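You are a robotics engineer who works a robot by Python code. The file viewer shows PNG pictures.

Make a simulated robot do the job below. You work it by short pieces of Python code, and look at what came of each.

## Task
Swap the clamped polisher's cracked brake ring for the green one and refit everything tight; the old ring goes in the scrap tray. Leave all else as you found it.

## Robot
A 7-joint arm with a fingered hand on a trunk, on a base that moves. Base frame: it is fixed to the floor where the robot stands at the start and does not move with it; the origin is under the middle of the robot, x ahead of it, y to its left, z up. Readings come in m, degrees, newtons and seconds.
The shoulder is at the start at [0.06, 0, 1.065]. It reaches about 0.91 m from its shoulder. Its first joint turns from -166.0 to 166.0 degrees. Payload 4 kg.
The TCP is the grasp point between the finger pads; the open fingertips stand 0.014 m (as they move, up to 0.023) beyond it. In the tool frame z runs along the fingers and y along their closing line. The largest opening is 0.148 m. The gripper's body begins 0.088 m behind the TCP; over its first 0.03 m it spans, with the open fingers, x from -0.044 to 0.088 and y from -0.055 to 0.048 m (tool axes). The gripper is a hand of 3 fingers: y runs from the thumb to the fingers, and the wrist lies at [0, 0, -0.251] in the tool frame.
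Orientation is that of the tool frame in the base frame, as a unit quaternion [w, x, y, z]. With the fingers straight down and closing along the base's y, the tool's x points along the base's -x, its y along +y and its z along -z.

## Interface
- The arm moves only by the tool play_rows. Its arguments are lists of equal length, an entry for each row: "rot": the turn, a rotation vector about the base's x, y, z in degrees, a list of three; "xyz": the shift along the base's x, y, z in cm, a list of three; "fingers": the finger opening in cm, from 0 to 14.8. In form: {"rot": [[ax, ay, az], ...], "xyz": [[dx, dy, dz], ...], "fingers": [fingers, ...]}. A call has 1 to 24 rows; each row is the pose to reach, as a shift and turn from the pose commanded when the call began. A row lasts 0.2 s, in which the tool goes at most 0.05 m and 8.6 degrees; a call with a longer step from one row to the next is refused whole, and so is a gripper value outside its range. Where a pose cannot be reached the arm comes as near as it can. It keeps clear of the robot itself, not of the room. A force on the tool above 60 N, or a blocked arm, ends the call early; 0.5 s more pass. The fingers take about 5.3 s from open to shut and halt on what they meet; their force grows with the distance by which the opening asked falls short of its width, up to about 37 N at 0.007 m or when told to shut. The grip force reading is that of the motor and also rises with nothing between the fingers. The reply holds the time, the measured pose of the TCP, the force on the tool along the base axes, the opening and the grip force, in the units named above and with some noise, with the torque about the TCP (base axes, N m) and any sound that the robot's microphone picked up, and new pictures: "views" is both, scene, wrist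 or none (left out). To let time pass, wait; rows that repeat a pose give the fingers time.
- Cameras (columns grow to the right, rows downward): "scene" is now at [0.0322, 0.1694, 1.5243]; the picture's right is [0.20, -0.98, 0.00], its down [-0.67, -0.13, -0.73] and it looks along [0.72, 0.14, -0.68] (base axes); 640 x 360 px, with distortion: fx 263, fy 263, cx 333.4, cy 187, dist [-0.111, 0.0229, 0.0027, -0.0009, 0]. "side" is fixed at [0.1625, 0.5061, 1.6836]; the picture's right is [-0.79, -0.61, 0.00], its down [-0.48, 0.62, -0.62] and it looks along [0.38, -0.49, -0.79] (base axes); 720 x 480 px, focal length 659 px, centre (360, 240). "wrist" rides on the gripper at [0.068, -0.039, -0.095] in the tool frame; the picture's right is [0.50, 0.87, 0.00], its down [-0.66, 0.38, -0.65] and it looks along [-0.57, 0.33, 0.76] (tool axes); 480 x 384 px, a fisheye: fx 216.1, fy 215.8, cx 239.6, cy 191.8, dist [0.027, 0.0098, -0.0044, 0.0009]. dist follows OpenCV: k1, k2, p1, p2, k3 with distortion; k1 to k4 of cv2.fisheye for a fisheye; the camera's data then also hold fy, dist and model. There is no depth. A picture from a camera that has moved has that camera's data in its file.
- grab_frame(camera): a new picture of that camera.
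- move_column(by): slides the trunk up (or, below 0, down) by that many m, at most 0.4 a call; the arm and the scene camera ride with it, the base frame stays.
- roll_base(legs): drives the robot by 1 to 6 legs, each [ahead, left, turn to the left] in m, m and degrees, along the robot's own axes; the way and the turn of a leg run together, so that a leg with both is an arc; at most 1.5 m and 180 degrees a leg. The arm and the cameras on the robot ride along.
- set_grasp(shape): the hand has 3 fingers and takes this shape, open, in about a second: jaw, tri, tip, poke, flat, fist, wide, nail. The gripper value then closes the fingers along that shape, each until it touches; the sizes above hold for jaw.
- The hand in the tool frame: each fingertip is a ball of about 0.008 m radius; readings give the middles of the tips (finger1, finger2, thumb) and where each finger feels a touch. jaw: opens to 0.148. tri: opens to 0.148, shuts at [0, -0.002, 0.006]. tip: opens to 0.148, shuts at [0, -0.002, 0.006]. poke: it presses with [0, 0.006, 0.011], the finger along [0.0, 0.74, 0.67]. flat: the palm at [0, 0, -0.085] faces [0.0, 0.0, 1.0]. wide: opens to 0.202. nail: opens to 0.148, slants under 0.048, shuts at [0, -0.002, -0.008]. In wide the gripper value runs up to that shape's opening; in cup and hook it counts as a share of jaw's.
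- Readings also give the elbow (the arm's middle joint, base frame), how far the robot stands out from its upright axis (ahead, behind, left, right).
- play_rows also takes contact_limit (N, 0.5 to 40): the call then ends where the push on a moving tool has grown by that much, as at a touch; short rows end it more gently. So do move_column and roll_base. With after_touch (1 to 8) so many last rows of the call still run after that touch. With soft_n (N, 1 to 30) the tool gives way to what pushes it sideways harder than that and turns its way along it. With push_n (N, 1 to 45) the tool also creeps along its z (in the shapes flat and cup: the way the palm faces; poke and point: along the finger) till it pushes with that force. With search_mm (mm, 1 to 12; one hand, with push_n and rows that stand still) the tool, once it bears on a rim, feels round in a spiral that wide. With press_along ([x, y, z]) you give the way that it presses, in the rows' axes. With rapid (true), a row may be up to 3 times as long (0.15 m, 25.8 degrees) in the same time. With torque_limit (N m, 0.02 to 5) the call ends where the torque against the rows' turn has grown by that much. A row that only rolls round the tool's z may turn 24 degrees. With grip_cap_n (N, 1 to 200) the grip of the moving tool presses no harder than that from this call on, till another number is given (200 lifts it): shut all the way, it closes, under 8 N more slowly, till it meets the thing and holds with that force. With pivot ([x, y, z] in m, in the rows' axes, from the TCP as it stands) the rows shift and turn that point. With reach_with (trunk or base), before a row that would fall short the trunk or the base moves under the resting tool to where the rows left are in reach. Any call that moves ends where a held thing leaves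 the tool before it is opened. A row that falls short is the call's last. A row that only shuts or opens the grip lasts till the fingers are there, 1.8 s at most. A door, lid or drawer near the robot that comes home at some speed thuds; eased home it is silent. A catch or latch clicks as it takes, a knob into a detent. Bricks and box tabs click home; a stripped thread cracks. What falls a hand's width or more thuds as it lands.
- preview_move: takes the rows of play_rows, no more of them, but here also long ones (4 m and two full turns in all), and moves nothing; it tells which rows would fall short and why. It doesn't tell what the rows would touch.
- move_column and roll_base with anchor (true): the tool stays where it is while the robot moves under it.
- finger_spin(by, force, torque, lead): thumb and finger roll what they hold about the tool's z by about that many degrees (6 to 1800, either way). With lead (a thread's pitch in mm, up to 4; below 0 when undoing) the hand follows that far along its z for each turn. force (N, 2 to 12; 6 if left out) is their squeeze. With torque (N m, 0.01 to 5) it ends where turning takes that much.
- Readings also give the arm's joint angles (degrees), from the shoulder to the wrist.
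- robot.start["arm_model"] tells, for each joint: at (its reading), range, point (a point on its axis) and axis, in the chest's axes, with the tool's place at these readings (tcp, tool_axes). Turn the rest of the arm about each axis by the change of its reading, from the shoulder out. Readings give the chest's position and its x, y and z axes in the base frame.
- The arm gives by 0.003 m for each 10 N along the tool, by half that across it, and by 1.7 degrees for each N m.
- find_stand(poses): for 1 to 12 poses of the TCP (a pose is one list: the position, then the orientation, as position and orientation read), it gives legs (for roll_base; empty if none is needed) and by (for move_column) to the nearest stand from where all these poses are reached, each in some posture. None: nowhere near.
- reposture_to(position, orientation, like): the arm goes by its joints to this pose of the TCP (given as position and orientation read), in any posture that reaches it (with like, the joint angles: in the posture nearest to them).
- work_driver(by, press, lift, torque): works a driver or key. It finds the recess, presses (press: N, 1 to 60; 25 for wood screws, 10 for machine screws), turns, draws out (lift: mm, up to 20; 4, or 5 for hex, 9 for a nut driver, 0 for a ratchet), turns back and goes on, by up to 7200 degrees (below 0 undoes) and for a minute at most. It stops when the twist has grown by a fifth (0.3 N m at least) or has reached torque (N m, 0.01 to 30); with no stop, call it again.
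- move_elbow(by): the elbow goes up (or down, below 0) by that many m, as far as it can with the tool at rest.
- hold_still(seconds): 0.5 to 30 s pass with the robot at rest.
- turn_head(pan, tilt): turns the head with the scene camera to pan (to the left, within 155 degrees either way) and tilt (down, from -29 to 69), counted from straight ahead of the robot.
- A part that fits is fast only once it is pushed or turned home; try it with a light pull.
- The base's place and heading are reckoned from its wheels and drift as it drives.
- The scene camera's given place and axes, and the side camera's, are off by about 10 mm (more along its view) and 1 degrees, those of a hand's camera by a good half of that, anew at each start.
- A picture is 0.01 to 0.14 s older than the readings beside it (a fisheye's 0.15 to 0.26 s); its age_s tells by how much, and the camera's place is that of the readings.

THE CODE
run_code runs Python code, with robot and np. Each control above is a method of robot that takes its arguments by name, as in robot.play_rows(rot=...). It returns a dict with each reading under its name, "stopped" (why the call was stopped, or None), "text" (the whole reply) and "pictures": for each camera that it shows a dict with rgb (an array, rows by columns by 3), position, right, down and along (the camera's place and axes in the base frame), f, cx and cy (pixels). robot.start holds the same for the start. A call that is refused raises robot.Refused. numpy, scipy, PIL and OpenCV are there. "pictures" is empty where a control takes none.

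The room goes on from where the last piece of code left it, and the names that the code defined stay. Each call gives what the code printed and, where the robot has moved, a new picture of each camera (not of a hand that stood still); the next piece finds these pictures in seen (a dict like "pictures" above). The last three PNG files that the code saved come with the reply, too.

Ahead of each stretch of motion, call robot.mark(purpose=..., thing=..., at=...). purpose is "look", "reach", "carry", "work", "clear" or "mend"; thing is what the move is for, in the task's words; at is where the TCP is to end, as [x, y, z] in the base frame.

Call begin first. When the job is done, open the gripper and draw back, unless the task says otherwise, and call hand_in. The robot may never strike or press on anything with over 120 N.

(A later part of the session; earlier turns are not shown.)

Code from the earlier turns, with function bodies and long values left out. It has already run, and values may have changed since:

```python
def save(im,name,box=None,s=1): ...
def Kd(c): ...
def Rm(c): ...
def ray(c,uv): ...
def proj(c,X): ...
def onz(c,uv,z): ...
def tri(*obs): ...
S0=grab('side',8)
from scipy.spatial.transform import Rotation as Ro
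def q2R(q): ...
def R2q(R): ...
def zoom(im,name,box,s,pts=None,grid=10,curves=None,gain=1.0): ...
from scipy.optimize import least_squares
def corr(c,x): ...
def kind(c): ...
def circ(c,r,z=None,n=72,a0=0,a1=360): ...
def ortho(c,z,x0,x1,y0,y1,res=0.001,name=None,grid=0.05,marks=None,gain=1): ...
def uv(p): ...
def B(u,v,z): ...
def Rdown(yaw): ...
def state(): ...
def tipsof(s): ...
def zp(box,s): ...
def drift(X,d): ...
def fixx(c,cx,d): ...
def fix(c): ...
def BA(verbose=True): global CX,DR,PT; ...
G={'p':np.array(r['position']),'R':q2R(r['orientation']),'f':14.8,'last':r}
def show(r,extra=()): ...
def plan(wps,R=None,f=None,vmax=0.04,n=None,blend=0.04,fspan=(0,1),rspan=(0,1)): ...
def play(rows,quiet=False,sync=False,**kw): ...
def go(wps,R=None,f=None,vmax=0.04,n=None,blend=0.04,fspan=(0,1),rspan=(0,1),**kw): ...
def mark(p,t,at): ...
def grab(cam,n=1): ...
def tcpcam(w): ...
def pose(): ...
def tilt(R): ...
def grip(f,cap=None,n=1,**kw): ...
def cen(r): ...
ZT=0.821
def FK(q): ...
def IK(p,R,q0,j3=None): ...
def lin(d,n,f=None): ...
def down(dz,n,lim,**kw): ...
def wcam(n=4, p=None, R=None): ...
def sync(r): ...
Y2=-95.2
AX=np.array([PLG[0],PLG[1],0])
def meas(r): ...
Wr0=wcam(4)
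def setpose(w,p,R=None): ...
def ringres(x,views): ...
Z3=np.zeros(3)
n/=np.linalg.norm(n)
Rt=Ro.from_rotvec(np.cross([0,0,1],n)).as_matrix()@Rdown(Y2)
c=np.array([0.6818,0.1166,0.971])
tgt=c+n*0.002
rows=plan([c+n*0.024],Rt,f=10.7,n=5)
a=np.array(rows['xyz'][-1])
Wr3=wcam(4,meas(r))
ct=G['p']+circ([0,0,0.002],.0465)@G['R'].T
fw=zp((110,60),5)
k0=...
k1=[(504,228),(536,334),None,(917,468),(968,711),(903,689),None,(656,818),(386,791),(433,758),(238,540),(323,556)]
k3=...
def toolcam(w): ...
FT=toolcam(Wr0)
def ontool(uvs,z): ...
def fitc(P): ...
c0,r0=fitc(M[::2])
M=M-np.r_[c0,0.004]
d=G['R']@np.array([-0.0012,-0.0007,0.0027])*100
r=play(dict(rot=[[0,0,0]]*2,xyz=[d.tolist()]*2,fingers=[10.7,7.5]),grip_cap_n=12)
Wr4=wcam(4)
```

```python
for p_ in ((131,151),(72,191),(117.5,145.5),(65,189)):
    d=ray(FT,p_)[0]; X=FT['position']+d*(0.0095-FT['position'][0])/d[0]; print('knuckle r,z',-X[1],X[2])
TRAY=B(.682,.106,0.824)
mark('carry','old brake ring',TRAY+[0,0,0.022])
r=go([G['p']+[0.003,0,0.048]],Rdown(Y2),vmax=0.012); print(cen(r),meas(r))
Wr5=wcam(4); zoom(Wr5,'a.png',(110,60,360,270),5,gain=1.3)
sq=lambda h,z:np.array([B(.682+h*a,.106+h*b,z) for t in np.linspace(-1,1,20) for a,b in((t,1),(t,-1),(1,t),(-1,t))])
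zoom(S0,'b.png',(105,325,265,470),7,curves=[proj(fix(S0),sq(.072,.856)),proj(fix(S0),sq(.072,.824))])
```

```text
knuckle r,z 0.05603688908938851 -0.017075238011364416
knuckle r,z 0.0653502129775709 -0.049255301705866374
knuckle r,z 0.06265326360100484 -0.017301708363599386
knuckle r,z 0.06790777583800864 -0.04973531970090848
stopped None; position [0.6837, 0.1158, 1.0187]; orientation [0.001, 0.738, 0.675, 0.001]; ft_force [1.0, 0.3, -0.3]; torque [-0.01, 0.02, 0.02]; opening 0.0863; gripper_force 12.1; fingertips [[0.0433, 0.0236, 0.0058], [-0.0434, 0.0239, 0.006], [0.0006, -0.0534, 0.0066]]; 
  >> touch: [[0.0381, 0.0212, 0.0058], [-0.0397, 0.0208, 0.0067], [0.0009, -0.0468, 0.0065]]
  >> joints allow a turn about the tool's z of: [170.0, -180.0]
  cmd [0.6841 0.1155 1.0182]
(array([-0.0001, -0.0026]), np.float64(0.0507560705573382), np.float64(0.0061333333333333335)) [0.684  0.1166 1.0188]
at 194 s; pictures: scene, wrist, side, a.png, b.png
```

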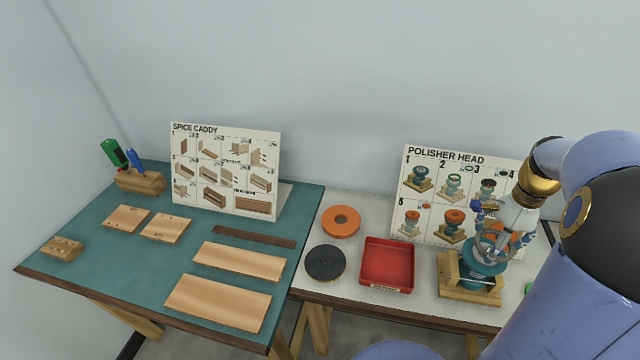

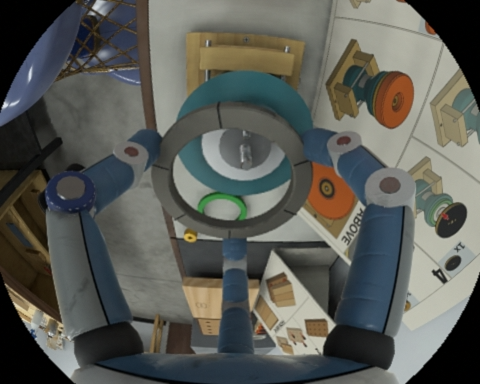

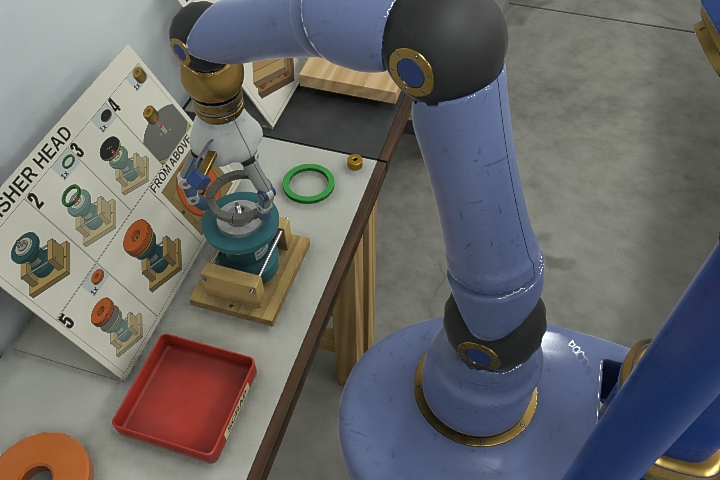

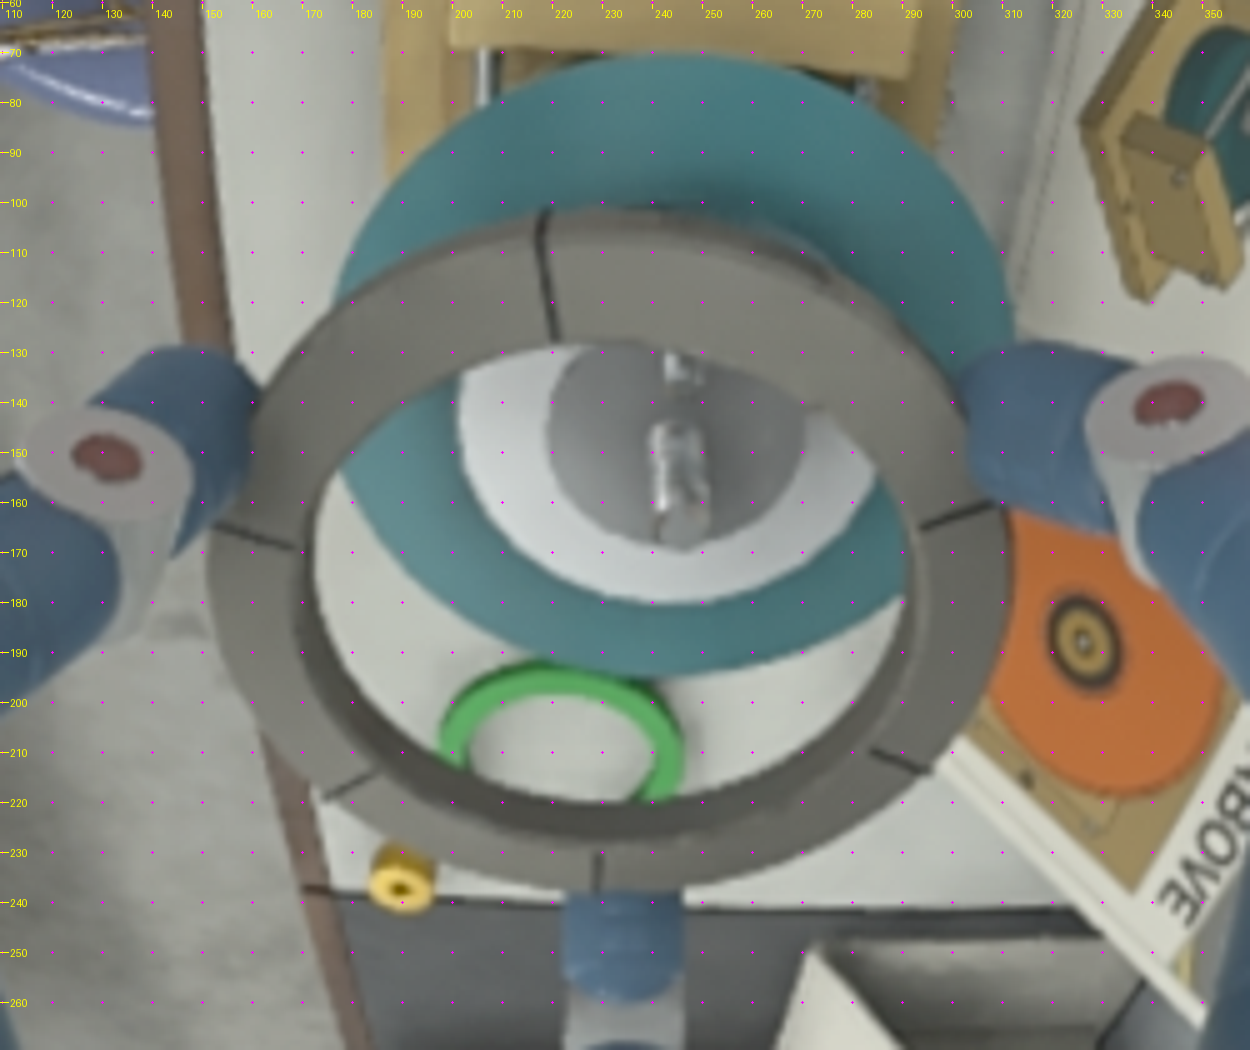

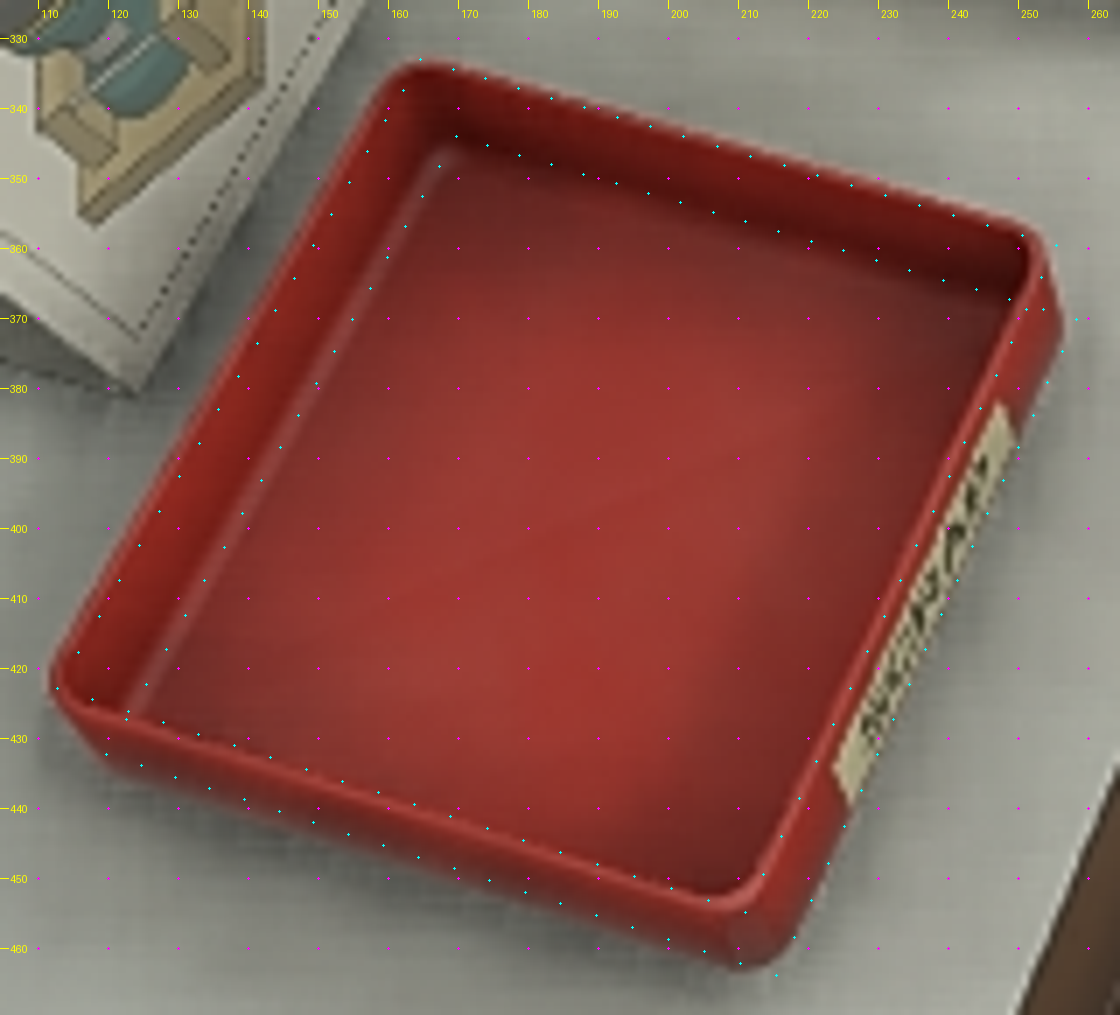

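```python
TP=B(.688,.116,0.841)
mark('carry','old brake ring',TP)
rows=plan([B(.683,.06,1.025),TP+[0,0,0.11],TP+[0,0,0.03]],blend=0.06,vmax=0.035)
pv=robot.preview_move(**rows)['text']; print(pv)
if pv.startswith('every'):
    r=play(rows); print(uv(meas(r)))
    if not r['stopped']:
        r=down(0.03,6,2.5); print(uv(meas(r)))
zoom(grab('side',3),'a.png',(80,280,280,480),5); zoom(grab('wrist',3),'b.png',(40,0,440,320),3,grid=0)
```

```text
every row is in reach
fingertips at the last pose, as now bent (base frame): [[0.634, 0.386, 0.866], [0.626, 0.3, 0.866], [0.554, 0.351, 0.866]]
stopped None; position [0.6073, 0.3454, 0.8735]; orientation [0.001, 0.738, 0.675, 0.001]; ft_force [0.1, 0.6, -0.2]; torque [0.0, -0.02, 0.0]; opening 0.0859; gripper_force 11.8; fingertips [[0.0433, 0.0236, 0.0058], [-0.0434, 0.0239, 0.006], [0.0006, -0.0534, 0.0066]]; 
  >> touch: [[0.0386, 0.0208, 0.0057], [-0.039, 0.0224, 0.0061], [0.0001, -0.0475, 0.0058]]
  >> joints allow a turn about the tool's z of: [180.0, -270.0]
  cmd [0.6062 0.3454 0.871 ]
[0.6892 0.1159 0.8728]
stopped None; position [0.6073, 0.3462, 0.8412]; orientation [0.001, 0.738, 0.675, 0.0]; ft_force [0.0, -0.5, -1.0]; torque [0.0, -0.03, 0.0]; opening 0.0859; gripper_force 12.4; fingertips [[0.0433, 0.0236, 0.0058], [-0.0434, 0.0239, 0.006], [0.0006, -0.0534, 0.0066]]; 
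  >> touch: [[0.0394, 0.0209, 0.0053], [-0.0391, 0.0216, 0.0056], [0.0005, -0.047, 0.0061]]
  >> joints allow a turn about the tool's z of: [180.0, -270.0]
  cmd [0.6062 0.3454 0.841 ]
[0.6891 0.1164 0.8417]
at 198 s; pictures: scene, wrist, side, a.png, b.png
```

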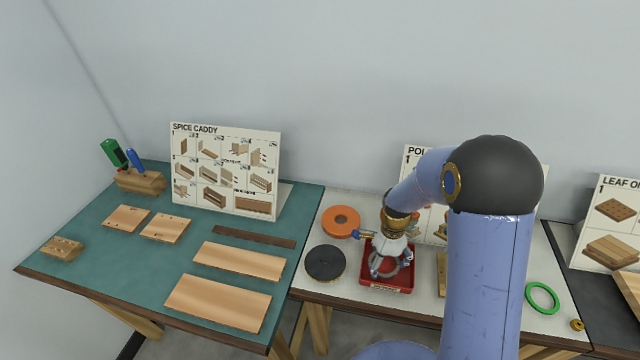

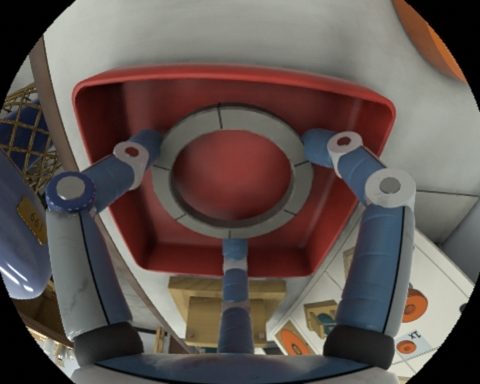

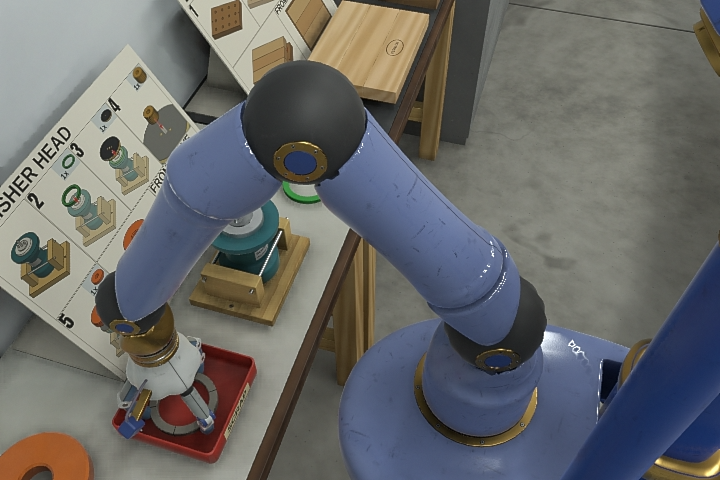

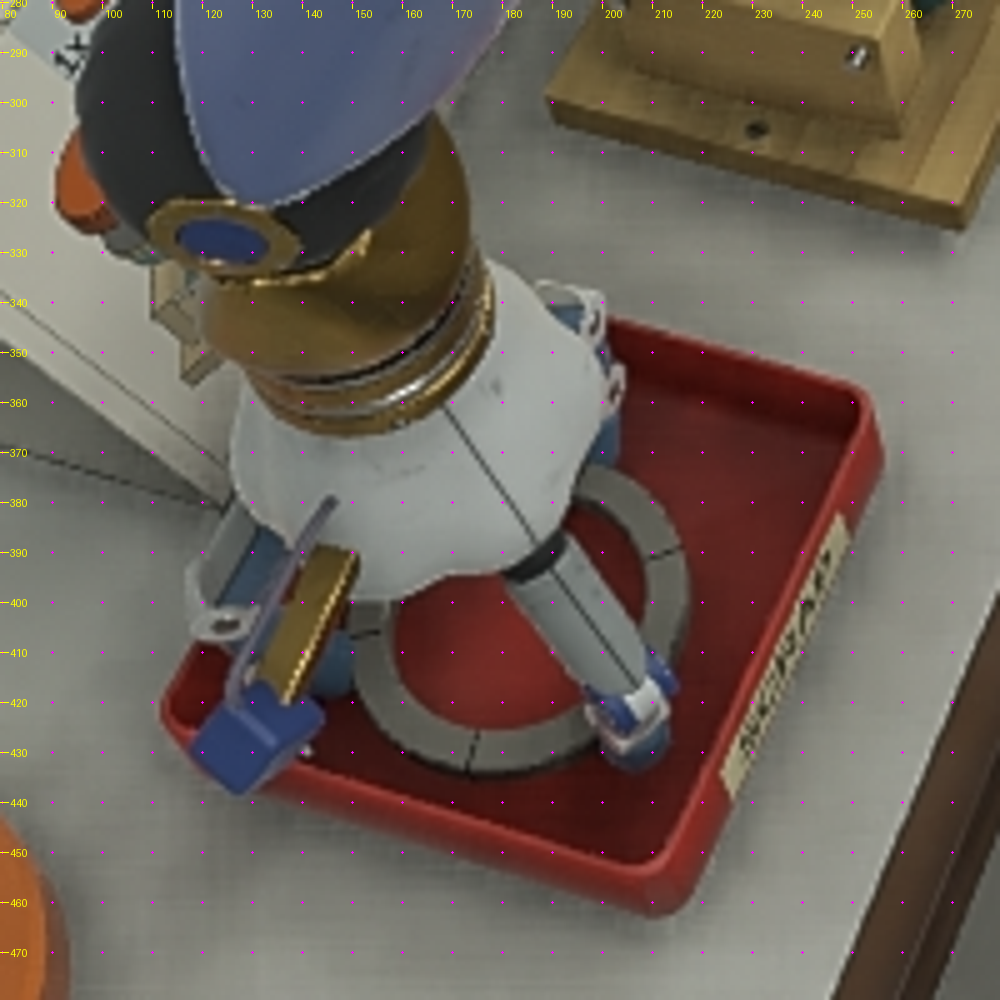

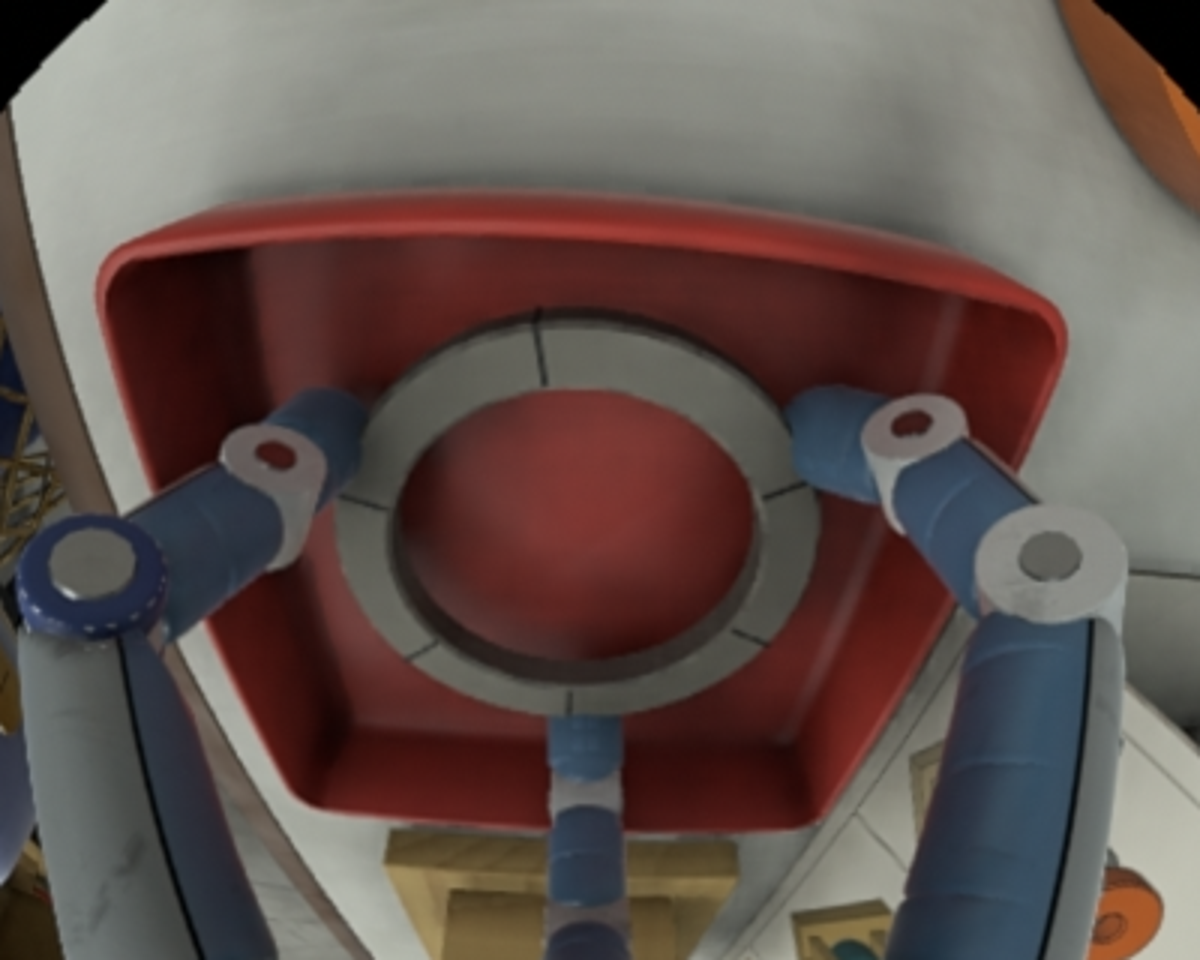

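```python
mark('clear','old brake ring',G['p']+[0,0,-0.002])
r=play(dict(rot=[[0,0,0]]*2,xyz=[[0,0,-0.2]]*2,fingers=[7.5,10.1]))
GR=np.array([0.748,-0.088,ZT])
if 'touch' not in r or not r['touch'] or r['gripper_force']<1:
    mark('reach','green brake ring',GR+[0,0,0.035])
    rows=plan([G['p']+[0,0,0.20],GR+[0,0,0.218],GR+[0,0,0.035]],f=10.7,blend=0.075,fspan=(0.3,0.4),vmax=0.045)
    pv=robot.preview_move(**rows)['text']; print(pv,len(rows['xyz']))
    if pv.startswith('every'):
        r=play(rows); print(meas(r))
        Wg0=wcam(6,meas(r)); F=fix(Wg0)
        zoom(Wg0,'a.png',(110,60,360,270),5,gain=1.3,curves=[proj(F,circ(GR,.0465,.829)),proj(F,circ(GR,.035,.829)),proj(F,circ(GR,.035,.821))])
```

```text
stopped None; position [0.6071, 0.3462, 0.8384]; orientation [0.001, 0.738, 0.675, 0.001]; ft_force [-0.2, 0.0, -0.2]; torque [0.02, 0.0, 0.01]; opening 0.0991; gripper_force 0.1; fingertips [[0.0508, 0.0291, 0.0059], [-0.0513, 0.0296, 0.0064], [0.0003, -0.0591, 0.0063]]; 
  >> joints allow a turn about the tool's z of: [180.0, -270.0]
  cmd [0.6062 0.3454 0.839 ]
every row is in reach
fingertips at the last pose, as now bent (base frame): [[0.782, -0.039, 0.851], [0.773, -0.141, 0.851], [0.689, -0.082, 0.851]] 20
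stopped None; position [0.7478, -0.0894, 0.8546]; orientation [0.001, 0.738, 0.675, 0.001]; ft_force [0.4, 0.0, -0.1]; torque [0.01, 0.02, -0.01]; opening 0.1064; gripper_force 0.1; fingertips [[0.0532, 0.0308, 0.0056], [-0.0528, 0.0304, 0.0058], [-0.0002, -0.0614, 0.0066]]; 
  >> joints allow a turn about the tool's z of: [230.0, -200.0]
  cmd [ 0.748 -0.088  0.856]
[ 0.7473 -0.0894  0.8545]
at 204 s; pictures: scene, wrist, side, a.png
```

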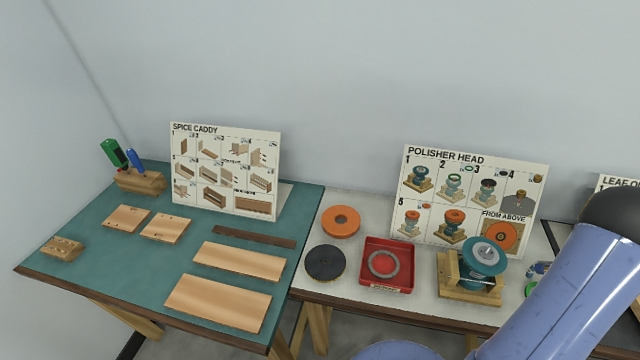

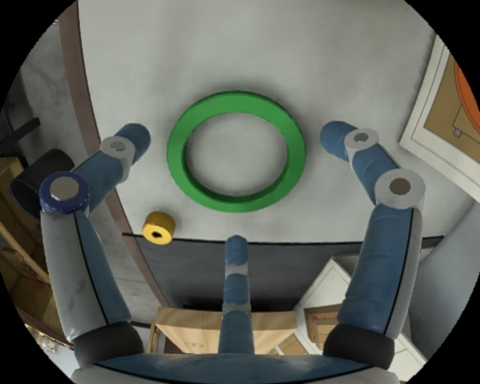

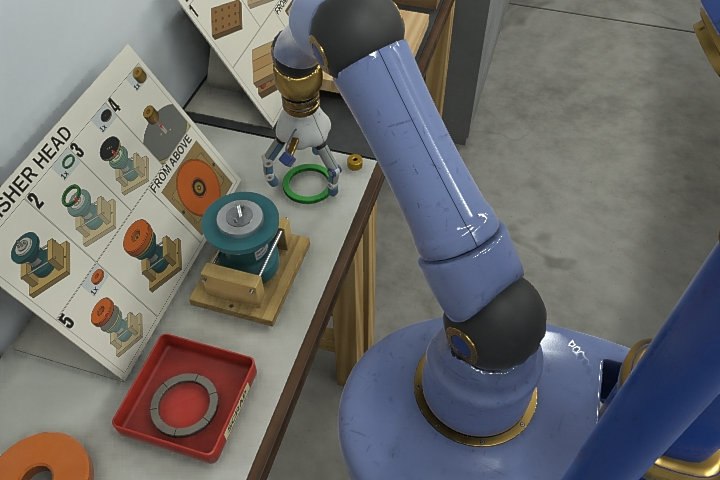

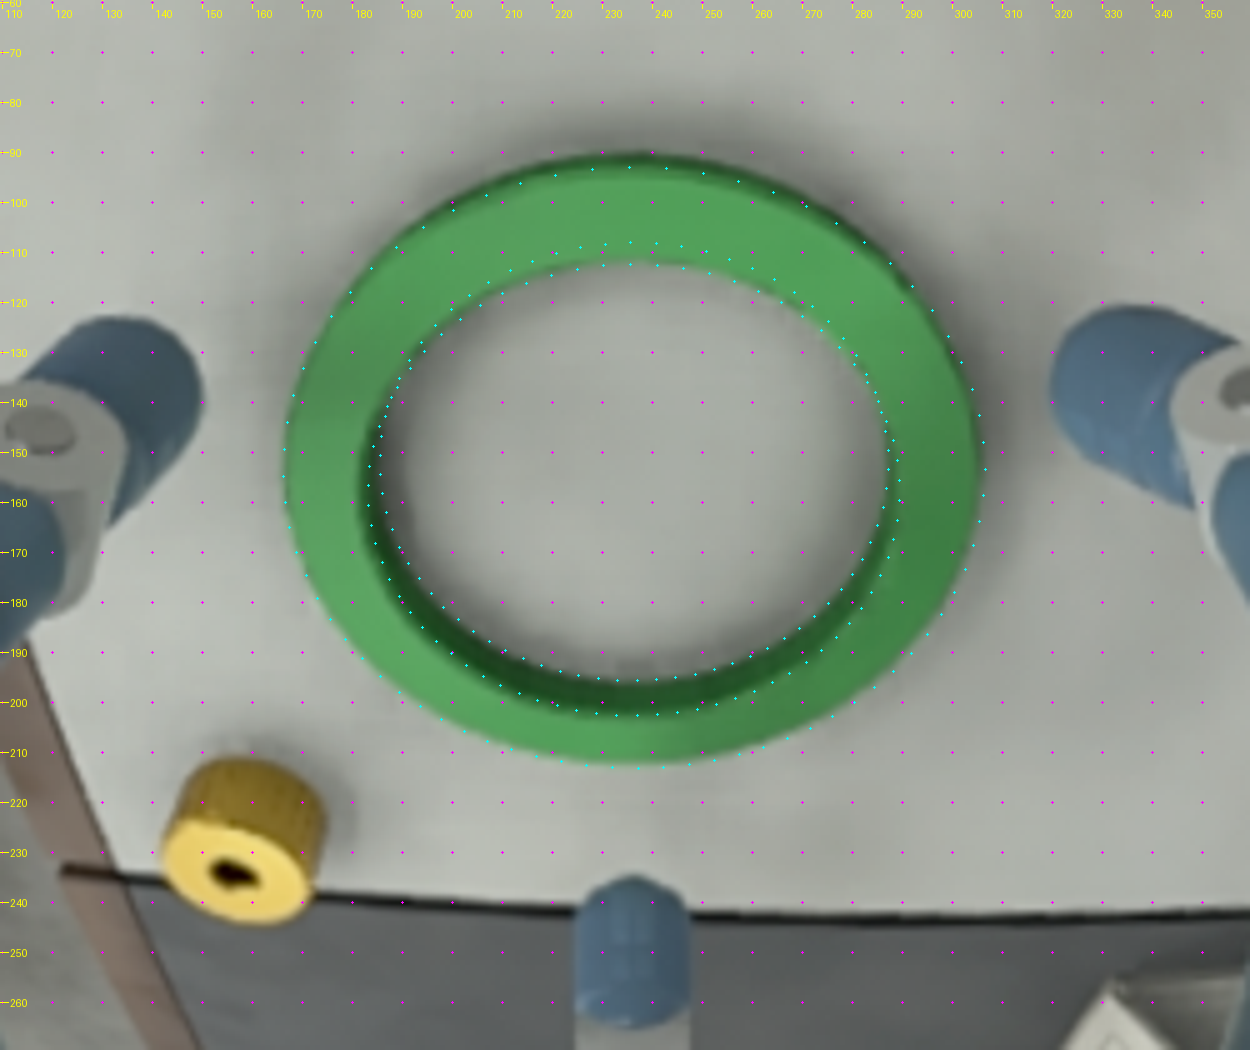

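```python
G['p']=G['p']+[-0.0004,-0.001,-0.0008]
mark('reach','green brake ring',GR+[0,0,0.0135])
r=go([GR+[0,0,0.0165]],f=10.0,vmax=0.012); print(meas(r),cen(r))
r=grip(10.0,n=4,push_n=5); print(meas(r),cen(r))
```

```text
stopped None; position [0.7471, -0.0863, 0.8376]; orientation [0.001, 0.738, 0.675, 0.001]; ft_force [-0.7, 1.0, 0.2]; torque [-0.01, 0.04, -0.02]; opening 0.0996; gripper_force 0.1; fingertips [[0.0486, 0.0294, 0.0051], [-0.0507, 0.0277, 0.0057], [0.0001, -0.0576, 0.0053]]; 
  >> joints allow a turn about the tool's z of: [230.0, -200.0]
  cmd [ 0.748  -0.088   0.8375]
[ 0.7471 -0.0863  0.8379] (array([-0.0006, -0.0002]), np.float64(0.05738901169200051), np.float64(0.005366666666666666))
stopped None; position [0.7484, -0.0875, 0.8345]; orientation [0.004, 0.738, 0.675, 0.001]; ft_force [-0.2, -0.3, 5.2]; torque [-0.08, -0.1, -0.01]; opening 0.0989; gripper_force 0.0; fingertips [[0.0505, 0.029, 0.0055], [-0.0507, 0.0277, 0.0057], [0.0006, -0.0574, 0.0059]]; 
  >> mean force: [-0.03, 0.17, 1.47]
  >> touch: [[0.0526, 0.0273, 0.015], [-0.0521, 0.0303, 0.0153], -]
  >> joints allow a turn about the tool's z of: [230.0, -200.0]
  cmd [ 0.7484 -0.0875  0.8345]
[ 0.7476 -0.0869  0.8347] (array([0.0003, 0.0004]), np.float64(0.05780775551669868), np.float64(0.0057))
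at 206 s; pictures: scene, wrist, side
```

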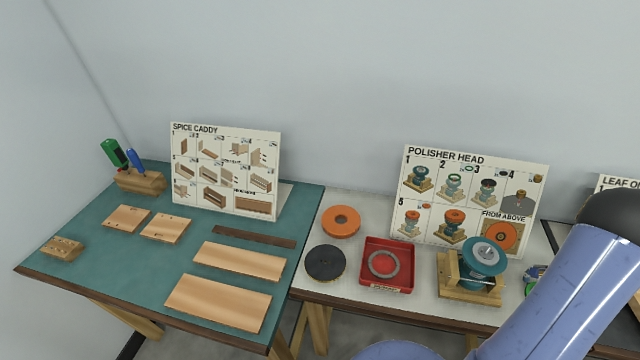

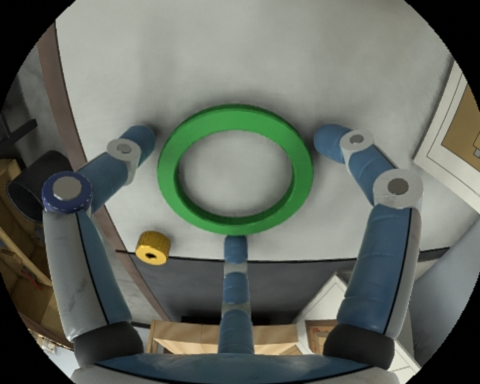

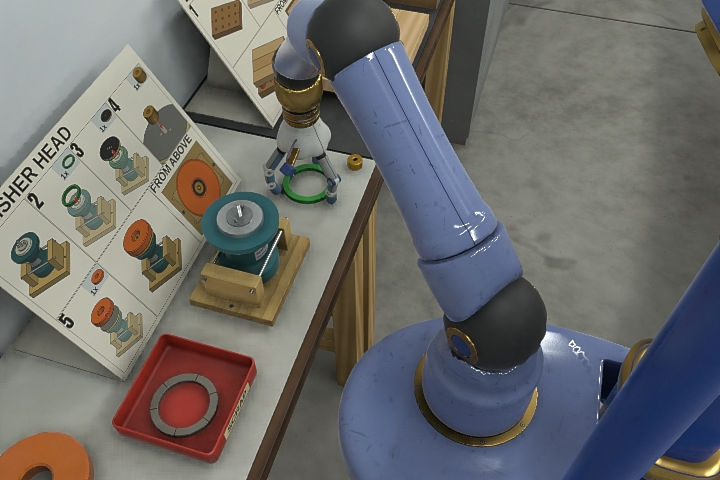

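```python
Rk=G['R'].copy()
rv=Rk@np.array([-1.0,0,0])
r=play(dict(rot=[(rv*.5).tolist(),rv.tolist(),rv.tolist()],xyz=[[0,0,-.02],[0,0,-.04],[0,0,-.04]],fingers=[10.0]*3),push_n=7); print(meas(r),cen(r))
G['R']=Ro.from_rotvec(rv,degrees=True).as_matrix()@Rk
```

```text
stopped None; position [0.7485, -0.0874, 0.8341]; orientation [0.004, 0.738, 0.675, 0.004]; ft_force [1.4, -0.4, 6.0]; torque [-0.13, 0.14, 0.07]; opening 0.1007; gripper_force 0.0; fingertips [[0.0511, 0.0284, 0.0059], [-0.0508, 0.0303, 0.0058], [0.0006, -0.0574, 0.0059]]; 
  >> touch: [[0.0549, 0.0257, 0.0151], [-0.0547, 0.0285, 0.0142], [0.0, -0.0628, 0.014]]
  >> joints allow a turn about the tool's z of: [230.0, -200.0]
  cmd [ 0.7485 -0.0874  0.8341]
[ 0.7478 -0.0877  0.834 ] (array([-0.0004,  0.0009]), np.float64(0.058346487277213324), np.float64(0.005866666666666666))
at 207 s; pictures: scene, wrist, side
```

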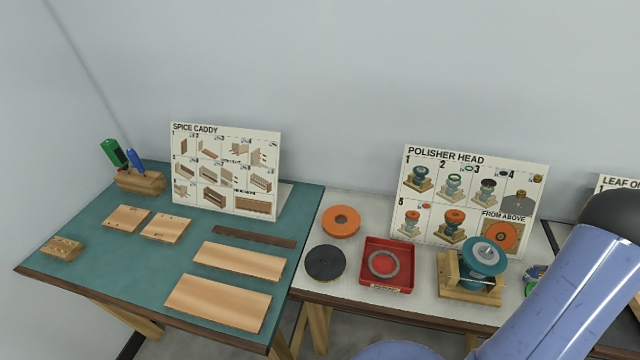

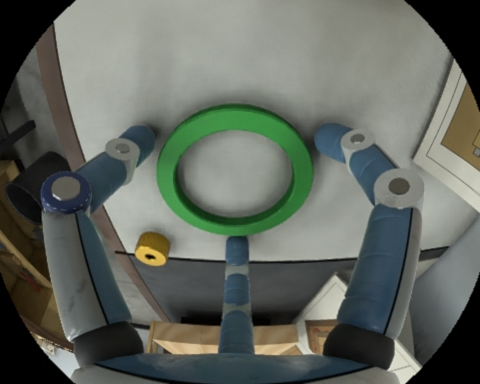

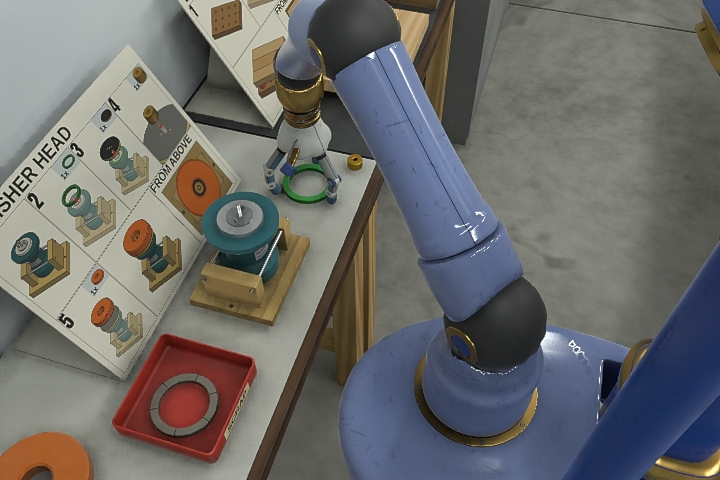

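```python
r=grip(7.0,7,n=1,push_n=5); print(meas(r),cen(r))
Wg1=wcam(4); zoom(Wg1,'a.png',(110,60,360,270),5,gain=1.3)
```

```text
stopped None; position [0.7483, -0.087, 0.8344]; orientation [0.003, 0.737, 0.676, 0.005]; ft_force [-0.3, 0.3, 3.3]; torque [0.04, 0.1, 0.01]; opening 0.0876; gripper_force 7.2; fingertips [[0.0437, 0.024, 0.006], [-0.0448, 0.0249, 0.006], [0.0003, -0.0526, 0.0057]]; 
  >> touch: [[0.039, 0.0217, 0.0071], [-0.0415, 0.0217, 0.0072], [-0.0003, -0.05, 0.0097]]
  >> joints allow a turn about the tool's z of: [230.0, -200.0]
  cmd [ 0.7483 -0.087   0.8344]
[ 0.7476 -0.0873  0.8343] (array([-0.0008, -0.0014]), np.float64(0.05123725080756732), np.float64(0.0059))
at 208 s; pictures: scene, wrist, side, a.png
```

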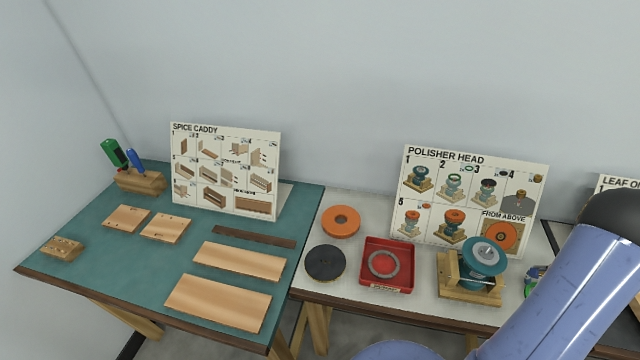

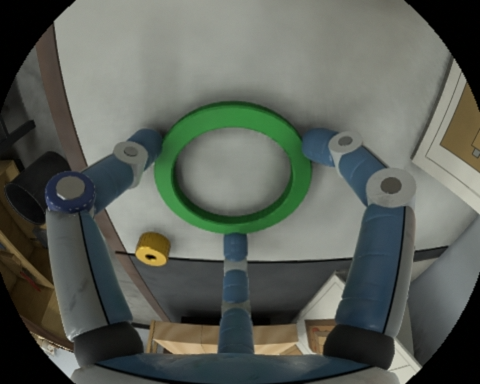

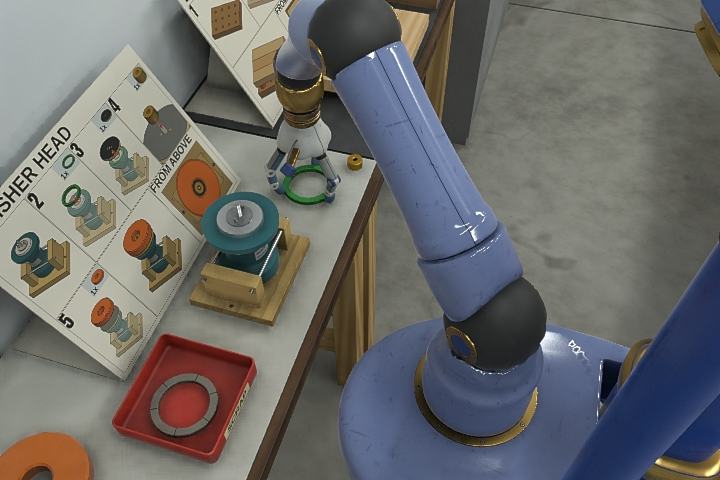

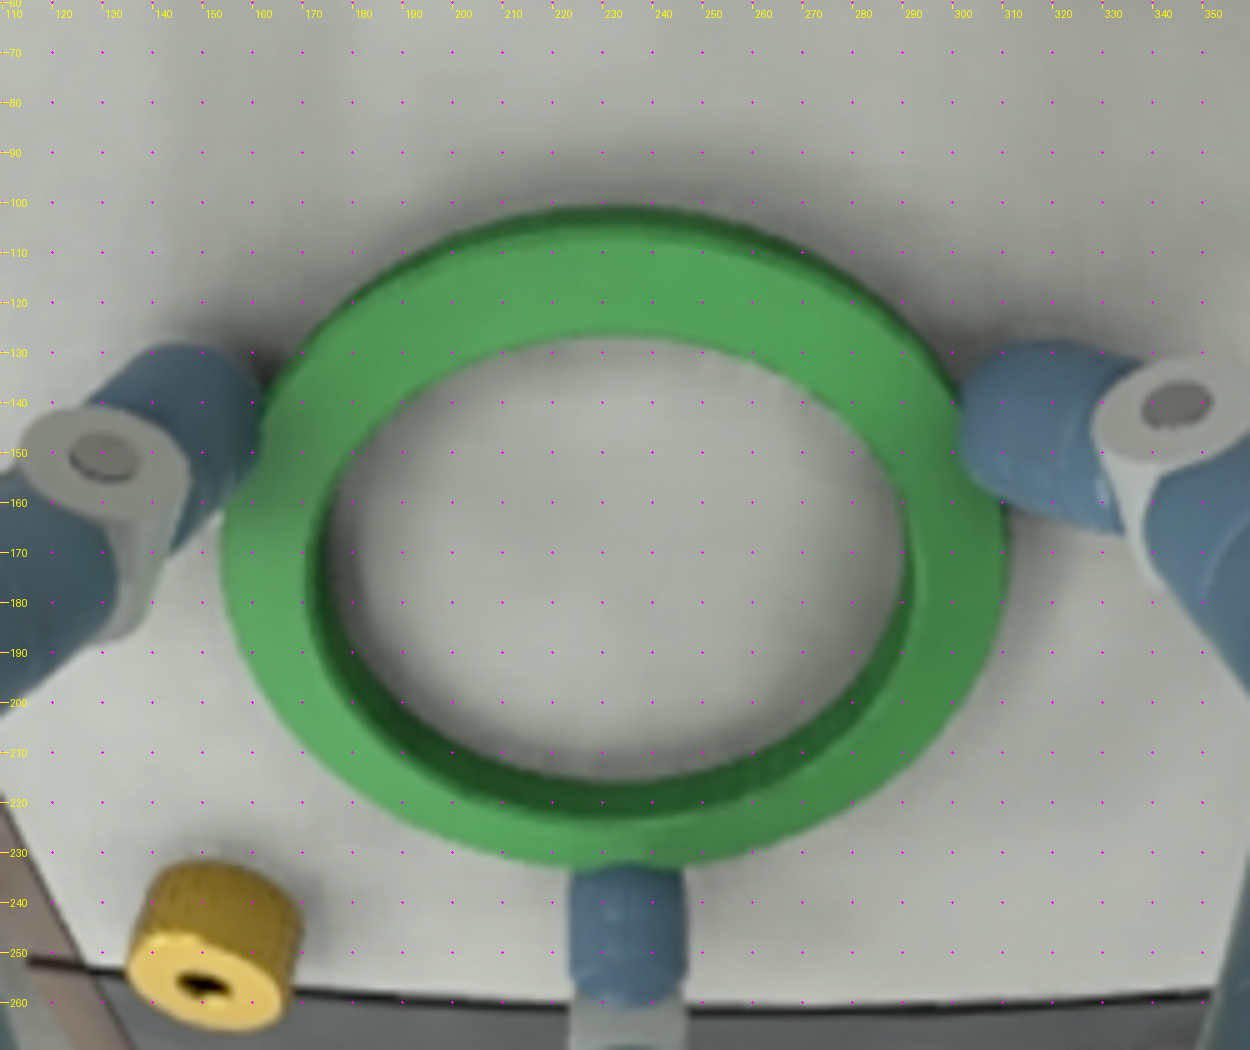

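```python
from skimage import measure as _m
```

```text
Traceback (most recent call last):
  File "code48", line 2, in <module>
    from skimage import measure as _m
ModuleNotFoundError: No module named 'skimage'
at 208 s; pictures: none, as the robot has not moved
```

```python
def gmask(w):
    a=w['rgb'].astype(float)[90:245,140:325]; g=(a[...,1]-np.maximum(a[...,0],a[...,2]))/(a[...,1]+5)
    m=np.clip((g-0.1)/0.2,0,1); v,u=np.mgrid[90:245,140:325]
    f=lambda mm:(round((mm*u).sum()/mm.sum(),2),round((mm*v).sum()/mm.sum(),2),round(mm.sum()))
    return f(m)
mark('carry','green brake ring',AX+[0,0,0.971])
r=play(lin([0,0,0.02],3)); print(meas(r),cen(r))
Wg2=wcam(4); zoom(Wg2,'a.png',(110,60,360,270),5,gain=1.3); print(gmask(Wg1),gmask(Wg2))
```

```text
stopped None; position [0.7475, -0.0888, 0.8538]; orientation [0.004, 0.739, 0.674, 0.005]; ft_force [0.6, -0.4, -0.6]; torque [0.0, -0.04, -0.01]; opening 0.0868; gripper_force 6.6; fingertips [[0.0437, 0.024, 0.006], [-0.0448, 0.0249, 0.006], [0.0, -0.0521, 0.0055]]; 
  >> touch: [[0.0392, 0.0221, 0.0058], [-0.0391, 0.0219, 0.0065], [0.0001, -0.0467, 0.0053]]
  >> joints allow a turn about the tool's z of: [230.0, -200.0]
  cmd [ 0.7483 -0.087   0.8544]
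[ 0.7469 -0.0885  0.8541] (array([-0.0008, -0.001 ]), np.float64(0.05106833100291723), np.float64(0.005833333333333334))
(np.float64(232.03), np.float64(164.75), 8591) (np.float64(232.6), np.float64(164.51), 8451)
at 209 s; pictures: scene, wrist, side, a.png
```

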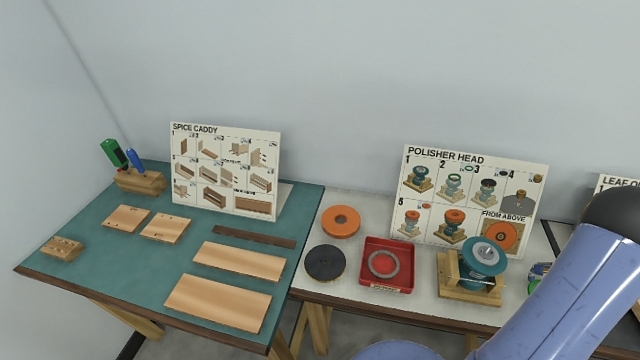

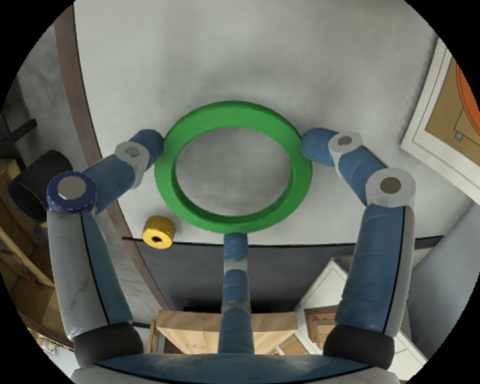

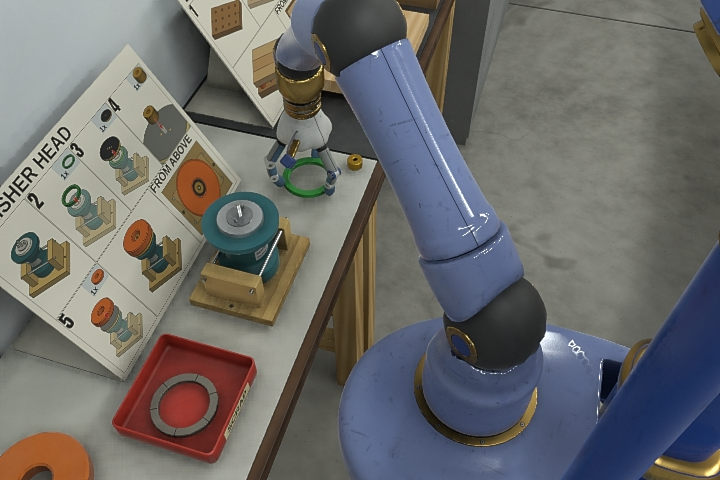

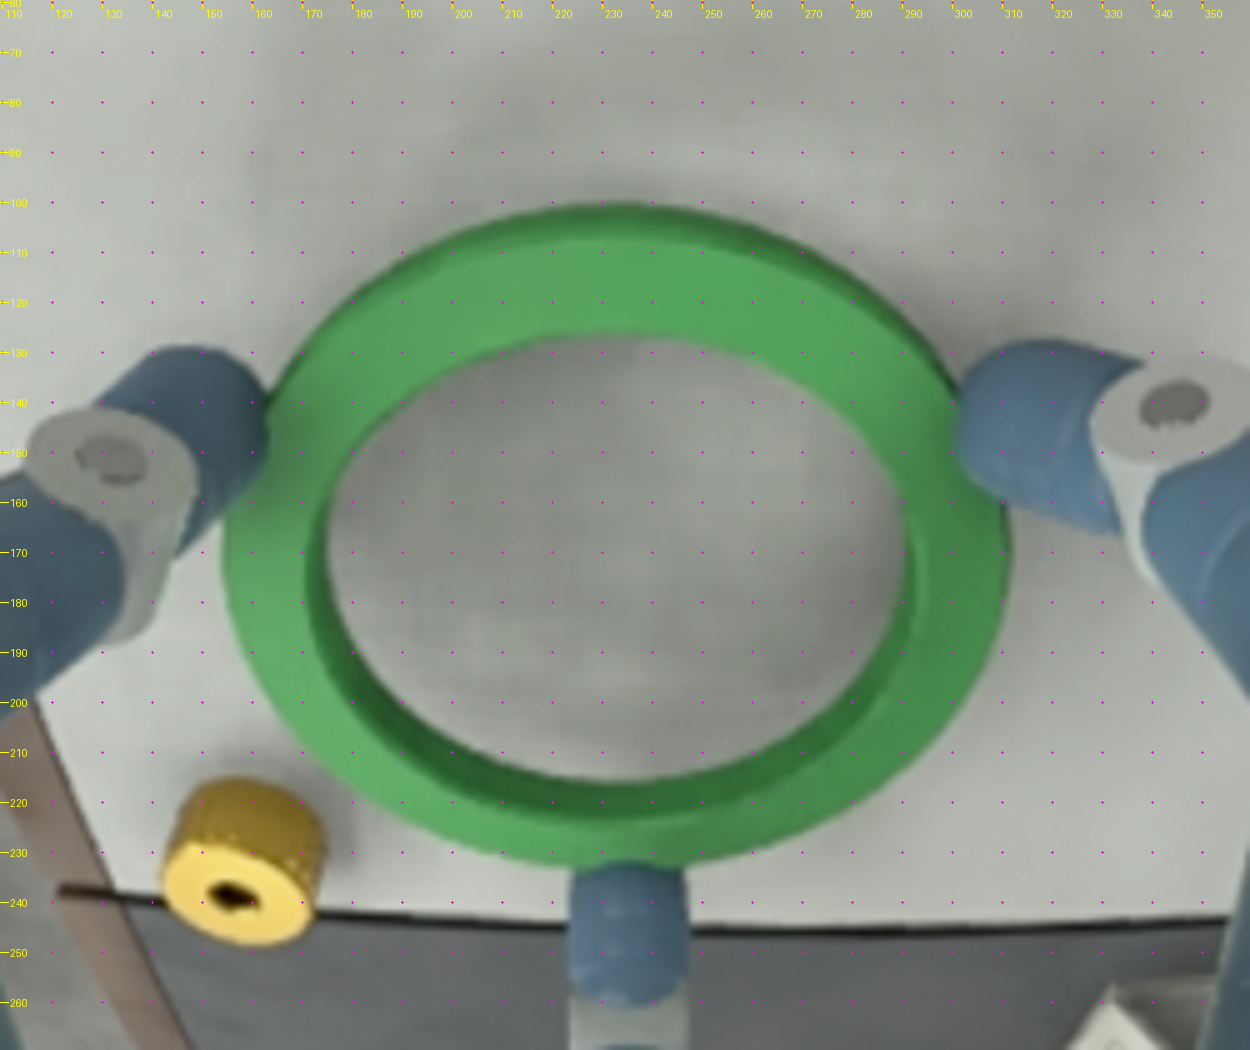

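```python
G['p']=(G['p']+meas(r))/2
T=np.array([0.6930,0.1184,0])
rows=plan([G['p']+[0,0,0.175],T+[0,0,1.035],T+[0,0,0.985]],blend=0.06,vmax=0.03)
pv=robot.preview_move(**rows)['text']; print(pv,len(rows['xyz']))
if pv.startswith('every'):
    r=play(rows); print(meas(r),cen(r))
    Wg3=wcam(6,meas(r),pose()[1]); F=fix(Wg3); Sg3=grab('side',6); print(gmask(Wg3))
    zoom(Wg3,'a.png',(110,60,360,270),5,gain=1.3,curves=[proj(F,circ(AX,.0035,.992,n=12)),proj(F,circ(AX,.034,.964)),proj(F,circ(AX,.056,.9565))])
    zoom(Sg3,'b.png',(175,150,300,260),10,gain=1.3)
```

```text
every row is in reach
fingertips at the last pose, as now bent (base frame): [[0.72, 0.161, 0.979], [0.713, 0.072, 0.979], [0.641, 0.124, 0.977]] 16
stopped None; position [0.6924, 0.1189, 0.9832]; orientation [0.005, 0.738, 0.675, 0.006]; ft_force [-0.1, 0.7, 0.3]; torque [-0.03, 0.0, 0.0]; opening 0.0865; gripper_force 6.4; fingertips [[0.0437, 0.024, 0.006], [-0.0448, 0.0249, 0.006], [0.0, -0.0531, 0.0061]]; 
  >> touch: [[0.0391, 0.0206, 0.0062], [-0.0398, 0.0226, 0.0053], [0.0002, -0.0474, 0.0061]]
  >> joints allow a turn about the tool's z of: [220.0, -180.0]
  cmd [0.693  0.1184 0.985 ]
[0.6926 0.1189 0.9833] (array([-0.0008, -0.0017]), np.float64(0.05140346201491303), np.float64(0.006033333333333334))
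(np.float64(232.67), np.float64(163.78), 8423)
at 212 s; pictures: scene, wrist, side, a.png, b.png
```

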